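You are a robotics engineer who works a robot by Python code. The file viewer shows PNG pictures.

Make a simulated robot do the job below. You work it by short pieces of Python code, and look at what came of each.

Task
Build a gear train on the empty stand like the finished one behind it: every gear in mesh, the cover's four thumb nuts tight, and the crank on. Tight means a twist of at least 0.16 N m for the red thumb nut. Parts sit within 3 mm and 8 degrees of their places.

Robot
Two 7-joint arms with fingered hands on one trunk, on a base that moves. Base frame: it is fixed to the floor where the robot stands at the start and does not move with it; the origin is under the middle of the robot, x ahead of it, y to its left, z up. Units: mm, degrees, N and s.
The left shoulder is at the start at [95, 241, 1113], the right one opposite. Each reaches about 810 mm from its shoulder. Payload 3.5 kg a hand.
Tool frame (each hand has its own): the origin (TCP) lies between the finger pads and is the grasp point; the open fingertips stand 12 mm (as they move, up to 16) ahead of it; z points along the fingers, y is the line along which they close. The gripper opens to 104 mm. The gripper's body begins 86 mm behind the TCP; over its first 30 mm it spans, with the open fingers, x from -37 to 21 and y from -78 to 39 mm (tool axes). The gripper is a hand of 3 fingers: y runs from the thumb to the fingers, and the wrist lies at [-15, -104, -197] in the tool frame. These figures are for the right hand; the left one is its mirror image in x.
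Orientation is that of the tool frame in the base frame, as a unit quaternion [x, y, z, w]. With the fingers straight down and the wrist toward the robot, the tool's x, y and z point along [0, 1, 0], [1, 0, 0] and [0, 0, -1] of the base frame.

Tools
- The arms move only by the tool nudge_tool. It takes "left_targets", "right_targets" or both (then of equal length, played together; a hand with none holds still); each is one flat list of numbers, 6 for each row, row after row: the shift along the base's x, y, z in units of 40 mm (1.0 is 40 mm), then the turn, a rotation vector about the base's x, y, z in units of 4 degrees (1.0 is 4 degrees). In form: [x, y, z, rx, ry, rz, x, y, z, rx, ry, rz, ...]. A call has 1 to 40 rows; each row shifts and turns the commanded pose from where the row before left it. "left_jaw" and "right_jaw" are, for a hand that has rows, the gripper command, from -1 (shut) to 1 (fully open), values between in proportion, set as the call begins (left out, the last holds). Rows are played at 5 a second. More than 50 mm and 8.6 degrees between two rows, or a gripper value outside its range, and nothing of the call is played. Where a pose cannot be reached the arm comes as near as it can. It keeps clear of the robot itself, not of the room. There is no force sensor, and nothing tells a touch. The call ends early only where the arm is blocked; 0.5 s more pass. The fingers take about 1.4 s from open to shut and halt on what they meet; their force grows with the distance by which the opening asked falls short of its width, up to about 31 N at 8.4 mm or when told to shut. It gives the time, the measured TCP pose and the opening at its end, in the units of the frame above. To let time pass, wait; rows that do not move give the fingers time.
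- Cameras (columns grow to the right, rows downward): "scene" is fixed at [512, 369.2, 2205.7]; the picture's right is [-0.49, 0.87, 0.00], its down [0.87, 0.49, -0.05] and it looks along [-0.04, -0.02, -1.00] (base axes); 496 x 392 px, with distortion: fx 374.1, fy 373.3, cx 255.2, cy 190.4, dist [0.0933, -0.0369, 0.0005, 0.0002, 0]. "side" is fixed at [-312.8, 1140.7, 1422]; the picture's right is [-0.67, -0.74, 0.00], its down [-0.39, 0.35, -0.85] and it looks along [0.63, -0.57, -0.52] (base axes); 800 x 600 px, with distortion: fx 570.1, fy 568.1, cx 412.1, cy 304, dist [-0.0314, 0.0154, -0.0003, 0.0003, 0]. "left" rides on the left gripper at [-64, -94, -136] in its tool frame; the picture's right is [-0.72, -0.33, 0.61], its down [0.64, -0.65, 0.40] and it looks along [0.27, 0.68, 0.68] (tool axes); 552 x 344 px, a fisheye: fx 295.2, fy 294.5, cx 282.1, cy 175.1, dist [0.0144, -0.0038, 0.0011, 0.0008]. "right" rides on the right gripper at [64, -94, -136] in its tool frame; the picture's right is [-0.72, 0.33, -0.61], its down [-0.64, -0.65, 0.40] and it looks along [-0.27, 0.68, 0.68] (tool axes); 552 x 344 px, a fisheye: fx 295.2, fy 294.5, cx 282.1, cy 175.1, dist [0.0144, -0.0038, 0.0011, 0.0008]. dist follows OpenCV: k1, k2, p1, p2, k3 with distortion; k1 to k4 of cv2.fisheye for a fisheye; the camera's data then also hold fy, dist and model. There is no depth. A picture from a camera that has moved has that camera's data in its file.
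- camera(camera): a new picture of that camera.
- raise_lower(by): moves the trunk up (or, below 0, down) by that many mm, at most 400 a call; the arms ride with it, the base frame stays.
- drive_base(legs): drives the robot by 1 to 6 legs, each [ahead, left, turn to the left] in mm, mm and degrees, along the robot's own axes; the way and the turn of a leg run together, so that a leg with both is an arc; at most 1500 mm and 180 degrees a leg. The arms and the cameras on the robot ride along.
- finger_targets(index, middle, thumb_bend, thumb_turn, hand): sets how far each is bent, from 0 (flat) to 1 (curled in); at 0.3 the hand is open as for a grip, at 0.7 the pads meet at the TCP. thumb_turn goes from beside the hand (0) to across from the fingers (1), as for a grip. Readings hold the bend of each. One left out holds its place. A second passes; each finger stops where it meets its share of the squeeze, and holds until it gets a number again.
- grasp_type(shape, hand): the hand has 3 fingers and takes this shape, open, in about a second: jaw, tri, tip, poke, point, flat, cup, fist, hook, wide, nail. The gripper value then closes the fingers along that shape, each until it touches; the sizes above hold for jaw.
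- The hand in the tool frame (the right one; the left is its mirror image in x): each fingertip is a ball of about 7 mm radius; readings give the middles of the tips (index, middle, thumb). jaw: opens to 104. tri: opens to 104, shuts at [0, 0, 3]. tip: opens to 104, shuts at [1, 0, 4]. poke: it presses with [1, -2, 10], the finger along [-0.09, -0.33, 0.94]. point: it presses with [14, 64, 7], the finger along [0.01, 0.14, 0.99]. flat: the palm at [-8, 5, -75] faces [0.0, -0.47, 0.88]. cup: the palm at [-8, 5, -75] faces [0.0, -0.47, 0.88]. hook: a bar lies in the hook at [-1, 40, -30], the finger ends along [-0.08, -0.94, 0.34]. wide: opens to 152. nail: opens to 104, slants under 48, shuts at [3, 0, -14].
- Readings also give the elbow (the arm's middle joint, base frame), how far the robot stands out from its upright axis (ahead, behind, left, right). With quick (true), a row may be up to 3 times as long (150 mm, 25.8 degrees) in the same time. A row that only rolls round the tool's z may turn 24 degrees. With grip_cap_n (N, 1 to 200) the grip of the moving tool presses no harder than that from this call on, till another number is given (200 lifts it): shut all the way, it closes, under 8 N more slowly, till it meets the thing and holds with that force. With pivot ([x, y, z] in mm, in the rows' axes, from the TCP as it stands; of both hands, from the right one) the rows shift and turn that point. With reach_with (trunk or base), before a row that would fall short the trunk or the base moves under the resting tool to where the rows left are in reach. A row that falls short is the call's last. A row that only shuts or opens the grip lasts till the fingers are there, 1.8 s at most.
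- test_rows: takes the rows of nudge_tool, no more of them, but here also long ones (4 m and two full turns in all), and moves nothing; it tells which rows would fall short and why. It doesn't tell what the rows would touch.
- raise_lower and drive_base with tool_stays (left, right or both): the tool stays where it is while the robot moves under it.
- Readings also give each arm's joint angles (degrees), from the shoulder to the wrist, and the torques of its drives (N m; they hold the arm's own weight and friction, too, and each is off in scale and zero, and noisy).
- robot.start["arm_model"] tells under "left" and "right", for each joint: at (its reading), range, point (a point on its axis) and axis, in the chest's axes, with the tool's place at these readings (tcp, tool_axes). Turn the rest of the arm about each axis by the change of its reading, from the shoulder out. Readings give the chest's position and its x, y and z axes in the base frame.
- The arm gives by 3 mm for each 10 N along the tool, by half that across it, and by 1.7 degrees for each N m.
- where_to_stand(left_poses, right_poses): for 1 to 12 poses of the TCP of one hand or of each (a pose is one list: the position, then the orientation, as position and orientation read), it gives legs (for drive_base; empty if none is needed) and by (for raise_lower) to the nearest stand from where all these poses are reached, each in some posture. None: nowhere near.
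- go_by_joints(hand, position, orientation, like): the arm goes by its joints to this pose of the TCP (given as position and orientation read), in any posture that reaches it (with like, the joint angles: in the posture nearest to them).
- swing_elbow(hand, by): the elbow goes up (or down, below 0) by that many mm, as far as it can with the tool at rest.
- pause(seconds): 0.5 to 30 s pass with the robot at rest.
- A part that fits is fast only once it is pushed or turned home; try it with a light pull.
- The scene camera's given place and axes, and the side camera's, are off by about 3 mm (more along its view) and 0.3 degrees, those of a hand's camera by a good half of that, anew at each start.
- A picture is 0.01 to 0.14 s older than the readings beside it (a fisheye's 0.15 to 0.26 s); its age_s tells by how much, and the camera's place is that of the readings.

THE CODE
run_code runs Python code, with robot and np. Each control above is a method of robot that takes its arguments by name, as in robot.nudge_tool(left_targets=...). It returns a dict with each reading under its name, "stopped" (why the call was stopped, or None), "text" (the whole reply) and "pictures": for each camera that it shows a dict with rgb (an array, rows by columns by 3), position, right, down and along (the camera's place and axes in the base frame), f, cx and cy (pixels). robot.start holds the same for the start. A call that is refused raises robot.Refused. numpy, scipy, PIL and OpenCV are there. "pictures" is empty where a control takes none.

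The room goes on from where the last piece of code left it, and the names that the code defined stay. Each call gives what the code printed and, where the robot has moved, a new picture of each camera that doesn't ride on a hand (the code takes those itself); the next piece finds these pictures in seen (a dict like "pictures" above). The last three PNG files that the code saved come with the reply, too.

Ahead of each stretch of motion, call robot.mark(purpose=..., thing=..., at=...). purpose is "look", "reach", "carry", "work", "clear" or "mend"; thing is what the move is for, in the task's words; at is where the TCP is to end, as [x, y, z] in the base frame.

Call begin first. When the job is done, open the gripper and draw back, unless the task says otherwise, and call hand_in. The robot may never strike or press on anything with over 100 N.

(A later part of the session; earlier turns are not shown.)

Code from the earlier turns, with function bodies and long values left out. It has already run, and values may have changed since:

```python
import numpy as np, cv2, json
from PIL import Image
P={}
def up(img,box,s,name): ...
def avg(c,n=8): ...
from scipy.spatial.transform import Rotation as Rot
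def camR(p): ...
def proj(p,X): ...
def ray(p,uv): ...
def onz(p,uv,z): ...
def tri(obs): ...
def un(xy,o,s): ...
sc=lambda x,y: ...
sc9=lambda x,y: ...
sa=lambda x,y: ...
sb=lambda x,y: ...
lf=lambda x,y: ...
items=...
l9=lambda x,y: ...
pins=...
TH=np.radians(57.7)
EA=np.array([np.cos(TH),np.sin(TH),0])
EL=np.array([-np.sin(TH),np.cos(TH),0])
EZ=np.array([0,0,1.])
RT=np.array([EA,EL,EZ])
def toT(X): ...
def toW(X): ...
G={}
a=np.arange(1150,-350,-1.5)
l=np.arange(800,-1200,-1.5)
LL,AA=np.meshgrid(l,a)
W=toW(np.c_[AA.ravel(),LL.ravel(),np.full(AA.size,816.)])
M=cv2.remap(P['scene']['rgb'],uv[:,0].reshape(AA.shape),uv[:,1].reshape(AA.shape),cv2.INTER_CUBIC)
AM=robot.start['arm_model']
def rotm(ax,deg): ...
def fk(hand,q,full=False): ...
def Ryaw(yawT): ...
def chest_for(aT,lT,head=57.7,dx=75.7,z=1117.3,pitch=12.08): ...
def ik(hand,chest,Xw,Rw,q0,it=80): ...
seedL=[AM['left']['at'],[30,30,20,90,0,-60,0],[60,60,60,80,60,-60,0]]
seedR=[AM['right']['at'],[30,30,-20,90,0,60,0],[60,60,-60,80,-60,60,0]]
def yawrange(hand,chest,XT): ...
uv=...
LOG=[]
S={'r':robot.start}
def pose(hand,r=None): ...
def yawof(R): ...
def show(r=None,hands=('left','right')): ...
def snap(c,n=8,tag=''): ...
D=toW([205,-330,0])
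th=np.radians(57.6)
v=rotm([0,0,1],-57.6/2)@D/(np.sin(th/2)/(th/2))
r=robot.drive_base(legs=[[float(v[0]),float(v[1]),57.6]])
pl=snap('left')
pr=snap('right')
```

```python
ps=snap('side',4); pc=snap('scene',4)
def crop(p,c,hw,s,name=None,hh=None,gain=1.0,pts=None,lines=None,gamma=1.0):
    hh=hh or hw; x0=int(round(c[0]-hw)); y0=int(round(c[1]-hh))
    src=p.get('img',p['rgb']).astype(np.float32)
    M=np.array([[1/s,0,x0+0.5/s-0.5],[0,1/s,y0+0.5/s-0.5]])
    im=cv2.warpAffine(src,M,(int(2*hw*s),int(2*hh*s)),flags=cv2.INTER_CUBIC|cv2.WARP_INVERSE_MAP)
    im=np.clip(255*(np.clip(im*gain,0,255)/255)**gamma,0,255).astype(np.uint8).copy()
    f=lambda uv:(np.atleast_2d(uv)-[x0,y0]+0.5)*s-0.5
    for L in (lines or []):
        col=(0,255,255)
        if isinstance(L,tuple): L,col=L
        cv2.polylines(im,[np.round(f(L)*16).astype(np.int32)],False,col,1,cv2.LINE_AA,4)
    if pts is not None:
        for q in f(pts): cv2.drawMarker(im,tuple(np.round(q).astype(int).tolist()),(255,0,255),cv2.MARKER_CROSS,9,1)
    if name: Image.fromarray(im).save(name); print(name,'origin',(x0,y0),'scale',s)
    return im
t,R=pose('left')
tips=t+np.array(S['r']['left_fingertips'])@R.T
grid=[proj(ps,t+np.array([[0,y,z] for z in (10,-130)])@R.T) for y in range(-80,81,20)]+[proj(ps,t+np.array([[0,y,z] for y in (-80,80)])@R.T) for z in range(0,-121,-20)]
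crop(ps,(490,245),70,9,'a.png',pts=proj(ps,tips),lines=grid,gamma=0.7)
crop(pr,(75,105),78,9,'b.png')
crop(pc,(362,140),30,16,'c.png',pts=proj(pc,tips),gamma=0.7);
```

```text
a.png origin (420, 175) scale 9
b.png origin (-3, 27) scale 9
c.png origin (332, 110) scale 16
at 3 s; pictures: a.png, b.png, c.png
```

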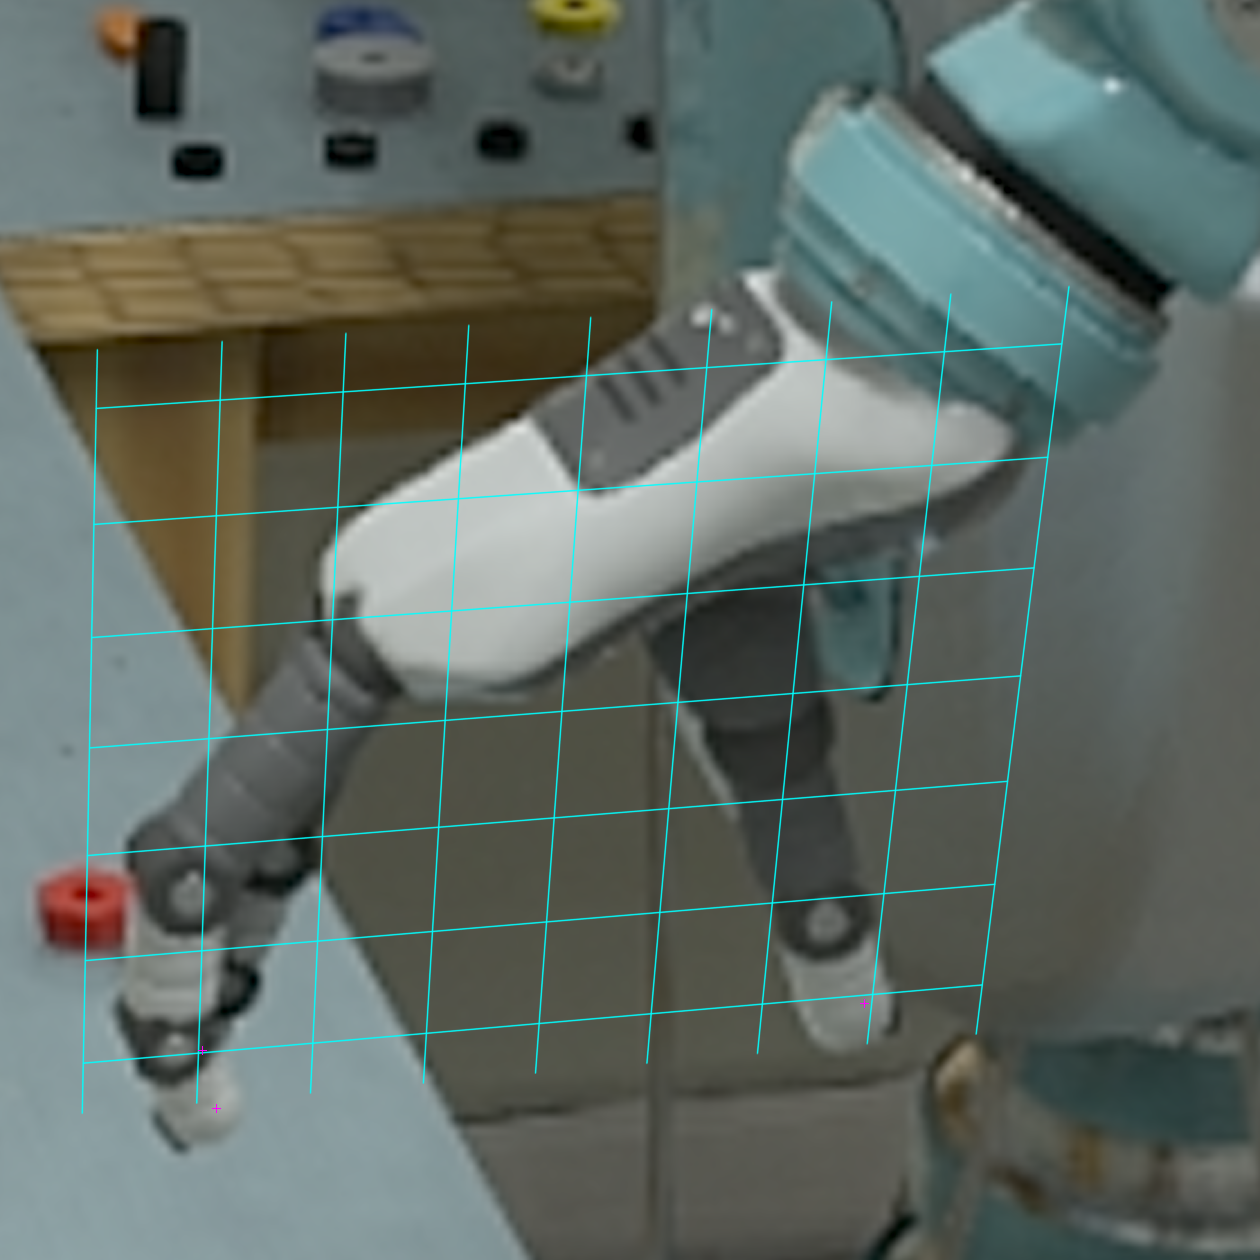

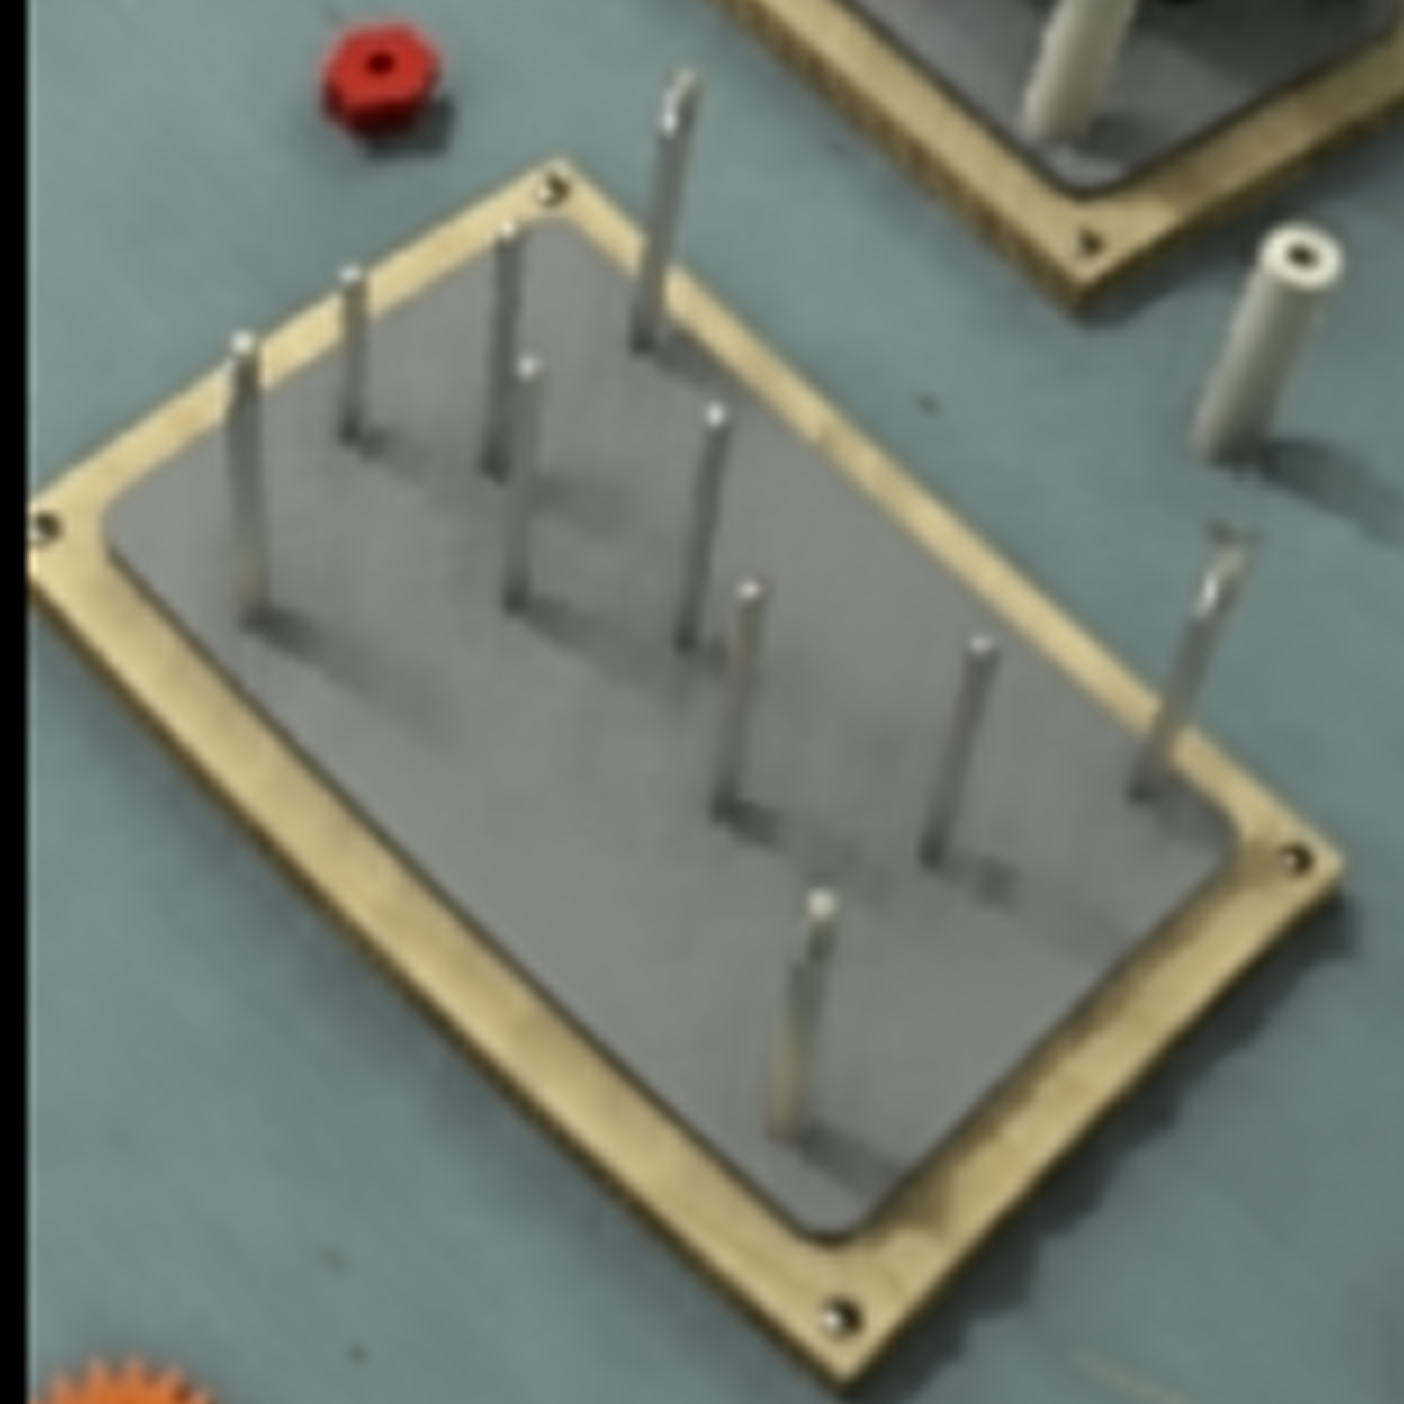

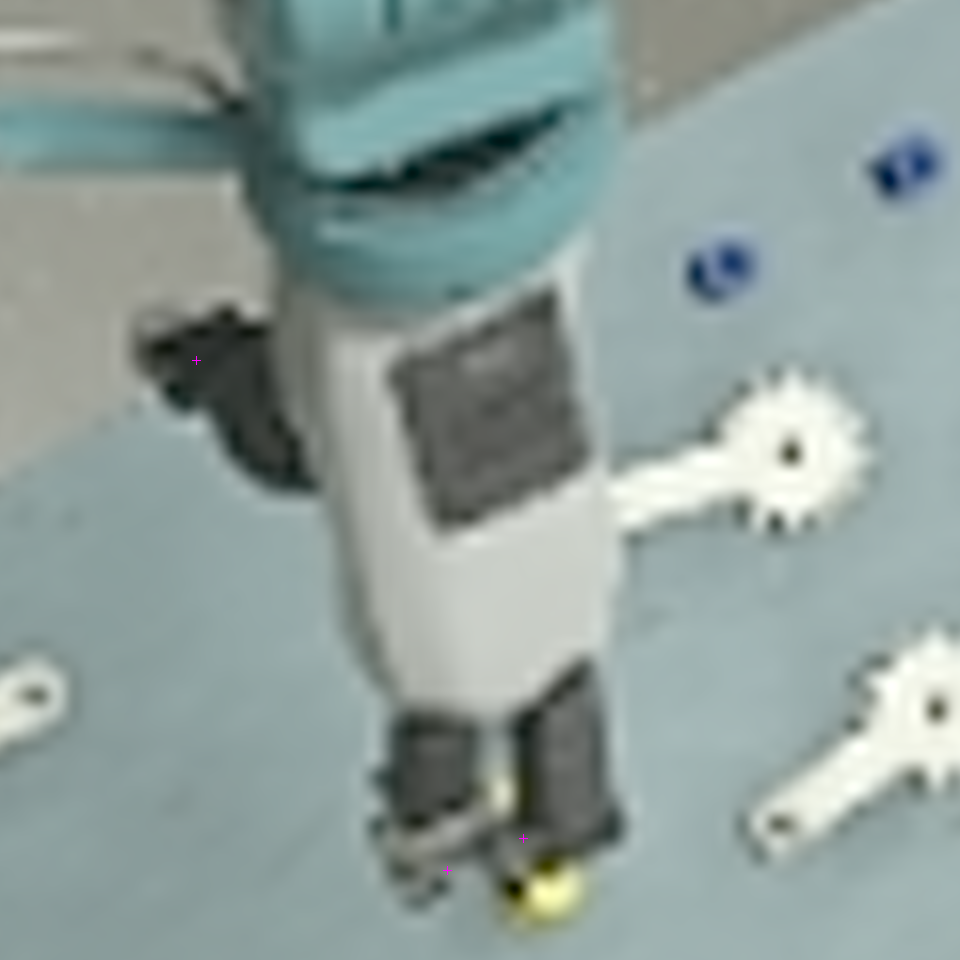

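```python
CMD={}
def sync(h,r=None):
    p,R=pose(h,r); CMD[h]=[toT(p),R]
def Rof(yaw,tilt=(0,0)):
    return Rot.from_rotvec(np.radians(toW([tilt[0],tilt[1],0]))).as_matrix()@Ryaw(yaw)
def split(R):
    y=yawof(R); rv=np.degrees(Rot.from_matrix(R@Ryaw(y).T).as_rotvec()); y+=rv[2]
    rv=np.degrees(Rot.from_matrix(R@Ryaw(y).T).as_rotvec()); return y,toT(rv)[:2]
def state(h):
    p,R=CMD[h]; y,tl=split(R); return np.r_[p,y,tl]
def dense(h,wps,rad=35):
    cur=state(h); W=[cur]
    for w in wps:
        w=list(w)+[None]*(6-len(w)); W.append(np.array([W[-1][i] if w[i] is None else w[i] for i in range(6)],float))
    out=[W[0]]
    for i in range(1,len(W)-1):
        l0=np.linalg.norm((W[i]-W[i-1])[:3])+1e-9; l1=np.linalg.norm((W[i+1]-W[i])[:3])+1e-9
        a=W[i]+(W[i-1]-W[i])*min(0.5,rad/l0); b=W[i]+(W[i+1]-W[i])*min(0.5,rad/l1)
        for s in np.linspace(0,1,12): out.append((1-s)**2*a+2*s*(1-s)*W[i]+s*s*b)
    out.append(W[-1]); return np.array(out)
def cost(D,v,w):
    d=np.diff(D,axis=0); return np.r_[0,np.cumsum(np.maximum(np.linalg.norm(d[:,:3],axis=1)/v,np.linalg.norm(d[:,3:],axis=1)/w)+1e-9)]
def profile(n,ra,rb):
    k=np.arange(n)+0.5; sp=np.minimum(1,np.minimum((k+0.3)/ra if ra else 9,(n-k+0.1)/rb if rb else 9)); return np.r_[0,np.cumsum(sp)]
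def mkrows(h,pts):
    p,R=CMD[h]; rows=[]
    for q in pts:
        R2=Rof(q[3],q[4:6]); rows+=list(toW(q[:3]-p)/40)+list(np.degrees(Rot.from_matrix(R2@R.T).as_rotvec())/4); p=q[:3]; R=R2
    return [float(x) for x in rows],[np.array(p),R]
def jawv(wd): return float(np.clip(wd/52.-1,-1,1))
def go(L=None,R=None,lw=None,rw=None,v=42,w=8,rad=35,ra=2,rb=2.5,nmin=1,test=False,cap=None,quiet=False,hold=0,**kw):
    Ds={h:dense(h,x,rad) for h,x in (('left',L),('right',R)) if x is not None}
    Cs={h:cost(D,v,w) for h,D in Ds.items()}; cm=max(c[-1] for c in Cs.values())
    n=nmin
    while profile(n,ra,rb)[-1]<cm: n+=1
    assert n+hold<=40,('too long',n)
    pf=profile(n,ra,rb); pf=pf/pf[-1]; args={}; ends={}
    for h,D in Ds.items():
        pts=np.array([np.interp(pf[1:]*Cs[h][-1],Cs[h],D[:,i]) for i in range(6)]).T
        if hold: pts=np.r_[pts,np.repeat(pts[-1:],hold,0)]
        args[h+'_targets'],ends[h]=mkrows(h,pts)
    if test:
        r=robot.test_rows(**args); print(n,'rows:',r['text']); return r
    if lw is not None: args['left_jaw']=jawv(lw)
    if rw is not None: args['right_jaw']=jawv(rw)
    if cap is not None: args['grip_cap_n']=cap
    r=robot.nudge_tool(**args,**kw); S['r']=r
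    for h in ends: CMD[h]=ends[h]
    if r['stopped']:
        print('STOPPED',r['stopped'])
    if not quiet:
        show(r,tuple(ends))
        for h in ends: print(' ',h,'cmd',state(h),'err',toT(pose(h)[0])-CMD[h][0],'tips',r[h+'_fingertips'])
    return r
def mark(purpose,thing,atT): robot.mark(purpose=purpose,thing=thing,at=[float(x) for x in toW(atT[:3])])
sync('left');sync('right')
a=dict(L=[(640,30,975,-25,0,0),(697,-36,935,-40,0,0)],R=[(648,-600,1030,0,0,0),(652,-574,940,0,0,0)])
go(**a,test=True)
```

```text
8 rows: every row is in reach
left fingertips at the last pose, as now bent (base frame): [[460.0, 581.0, 932.0], [456.0, 598.0, 931.0], [346.0, 552.0, 934.0]]
right fingertips at the last pose, as now bent (base frame): [[859.0, 295.0, 937.0], [874.0, 287.0, 936.0], [802.0, 193.0, 938.0]]
at 3 s; pictures: scene, side
```

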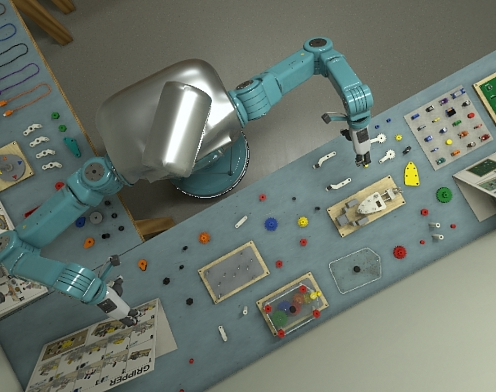

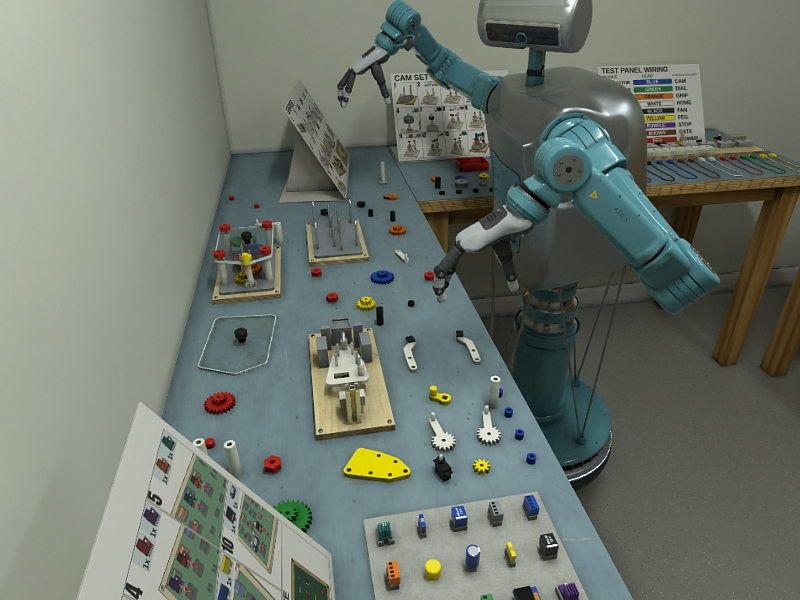

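```python
mark('reach','black spacers',(652,-574,940))
go(**a,lw=44,rw=44)
pl=snap('left'); pr=snap('right')
up(pl['rgb'],(0,0,552,344),2.5,'a.png'); up(pr['rgb'],(0,0,552,344),2.5,'b.png')
for p in (pl,pr):
    t,R=pose(p['cam'],p['r']); print(p['id'],R.T@(p['position']-t),np.round(camR(p)@R,4).tolist())
```

```text
left T [696.5 -36.7 936.4] yaw -40.0 tilt [0.1 0.2] w 44.4 elb [ 394.3  188.5 1179.1] q [-30 107  39 117 101 -43  -3]
right T [ 650.7 -574.6  938.9] yaw 0.1 tilt [-0.   0.1] w 44.5 elb [ 437.4 -842.7 1102.1] q [  93   68  -74  142 -121   86 -108]
t 4.9 base T [ 206.9 -336.8] 57.3 chest [ 282.1 -333.8 1118.6] stopped None
  left cmd [697. -36. 935. -40.   0.   0.] err [-0.5 -0.7  1.4] tips [[-5.8, 29.0, 4.3], [11.7, 29.3, 3.6], [0.5, -29.4, 2.8]]
  right cmd [ 652. -574.  940.    0.    0.    0.] err [-1.3 -0.6 -1.1] tips [[5.7, 28.6, 3.8], [-10.4, 28.7, 3.8], [0.2, -29.7, 2.8]]
4 [ -63.1  -94.3 -136.1] [[-0.7197, -0.3249, 0.6135], [0.6403, -0.6522, 0.4058], [0.2683, 0.6849, 0.6775]]
5 [  64.4  -95.2 -134.5] [[-0.7173, 0.3272, -0.6151], [-0.6425, -0.6523, 0.4022], [-0.2696, 0.6837, 0.6781]]
at 5 s; pictures: scene, side, a.png, b.png
```

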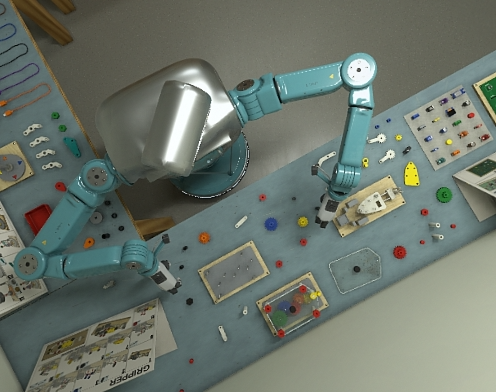

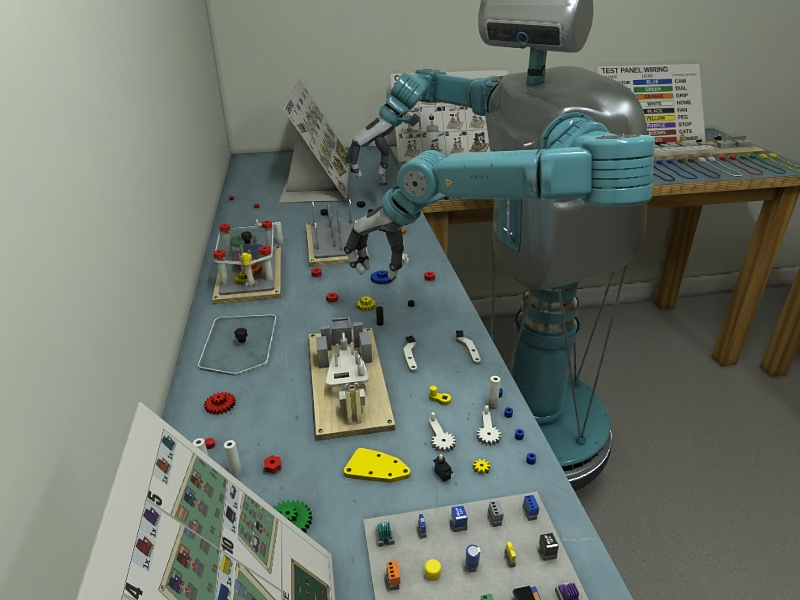

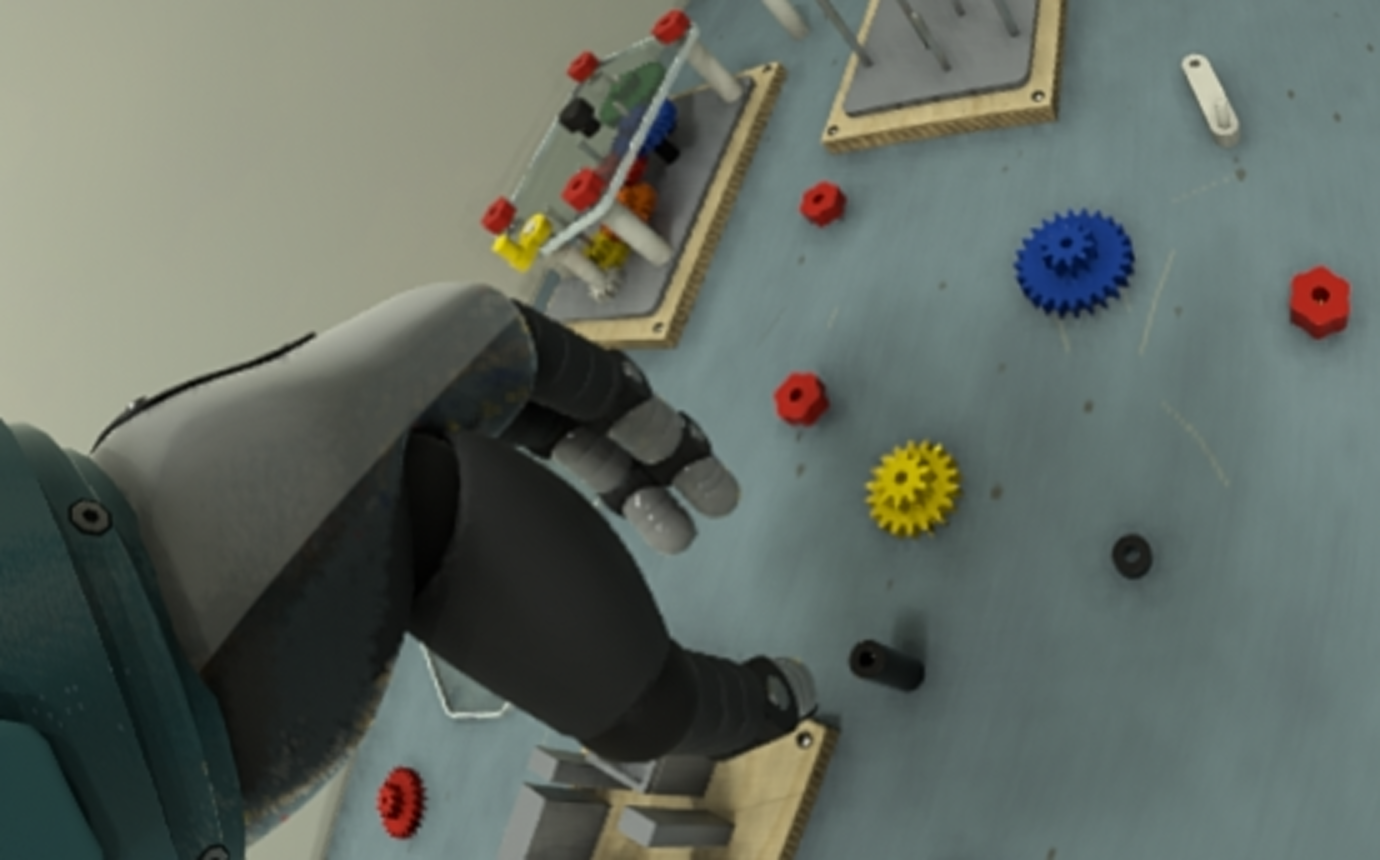

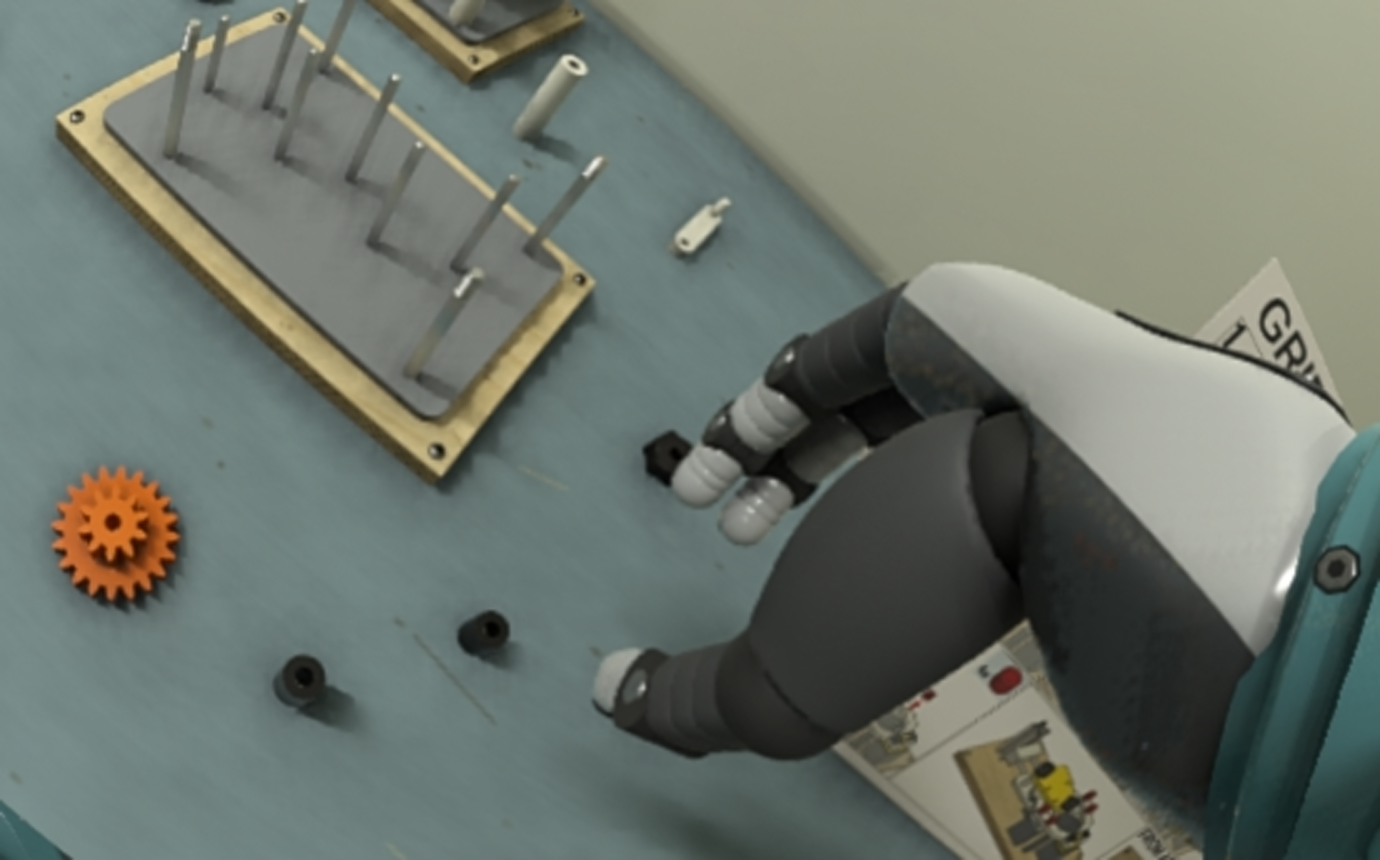

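```python
pl=snap('left',24); pr=snap('right',24)
crop(pr,(160,95),100,7.5,'a.png',hh=90)
crop(pr,(115,240),100,7.5,'b.png',hh=60,gamma=0.6)
crop(pl,(255,72),70,10,'c.png',gamma=0.7);
```

```text
a.png origin (60, 5) scale 7.5
b.png origin (15, 180) scale 7.5
c.png origin (185, 2) scale 10
at 5 s; pictures: a.png, b.png, c.png
```

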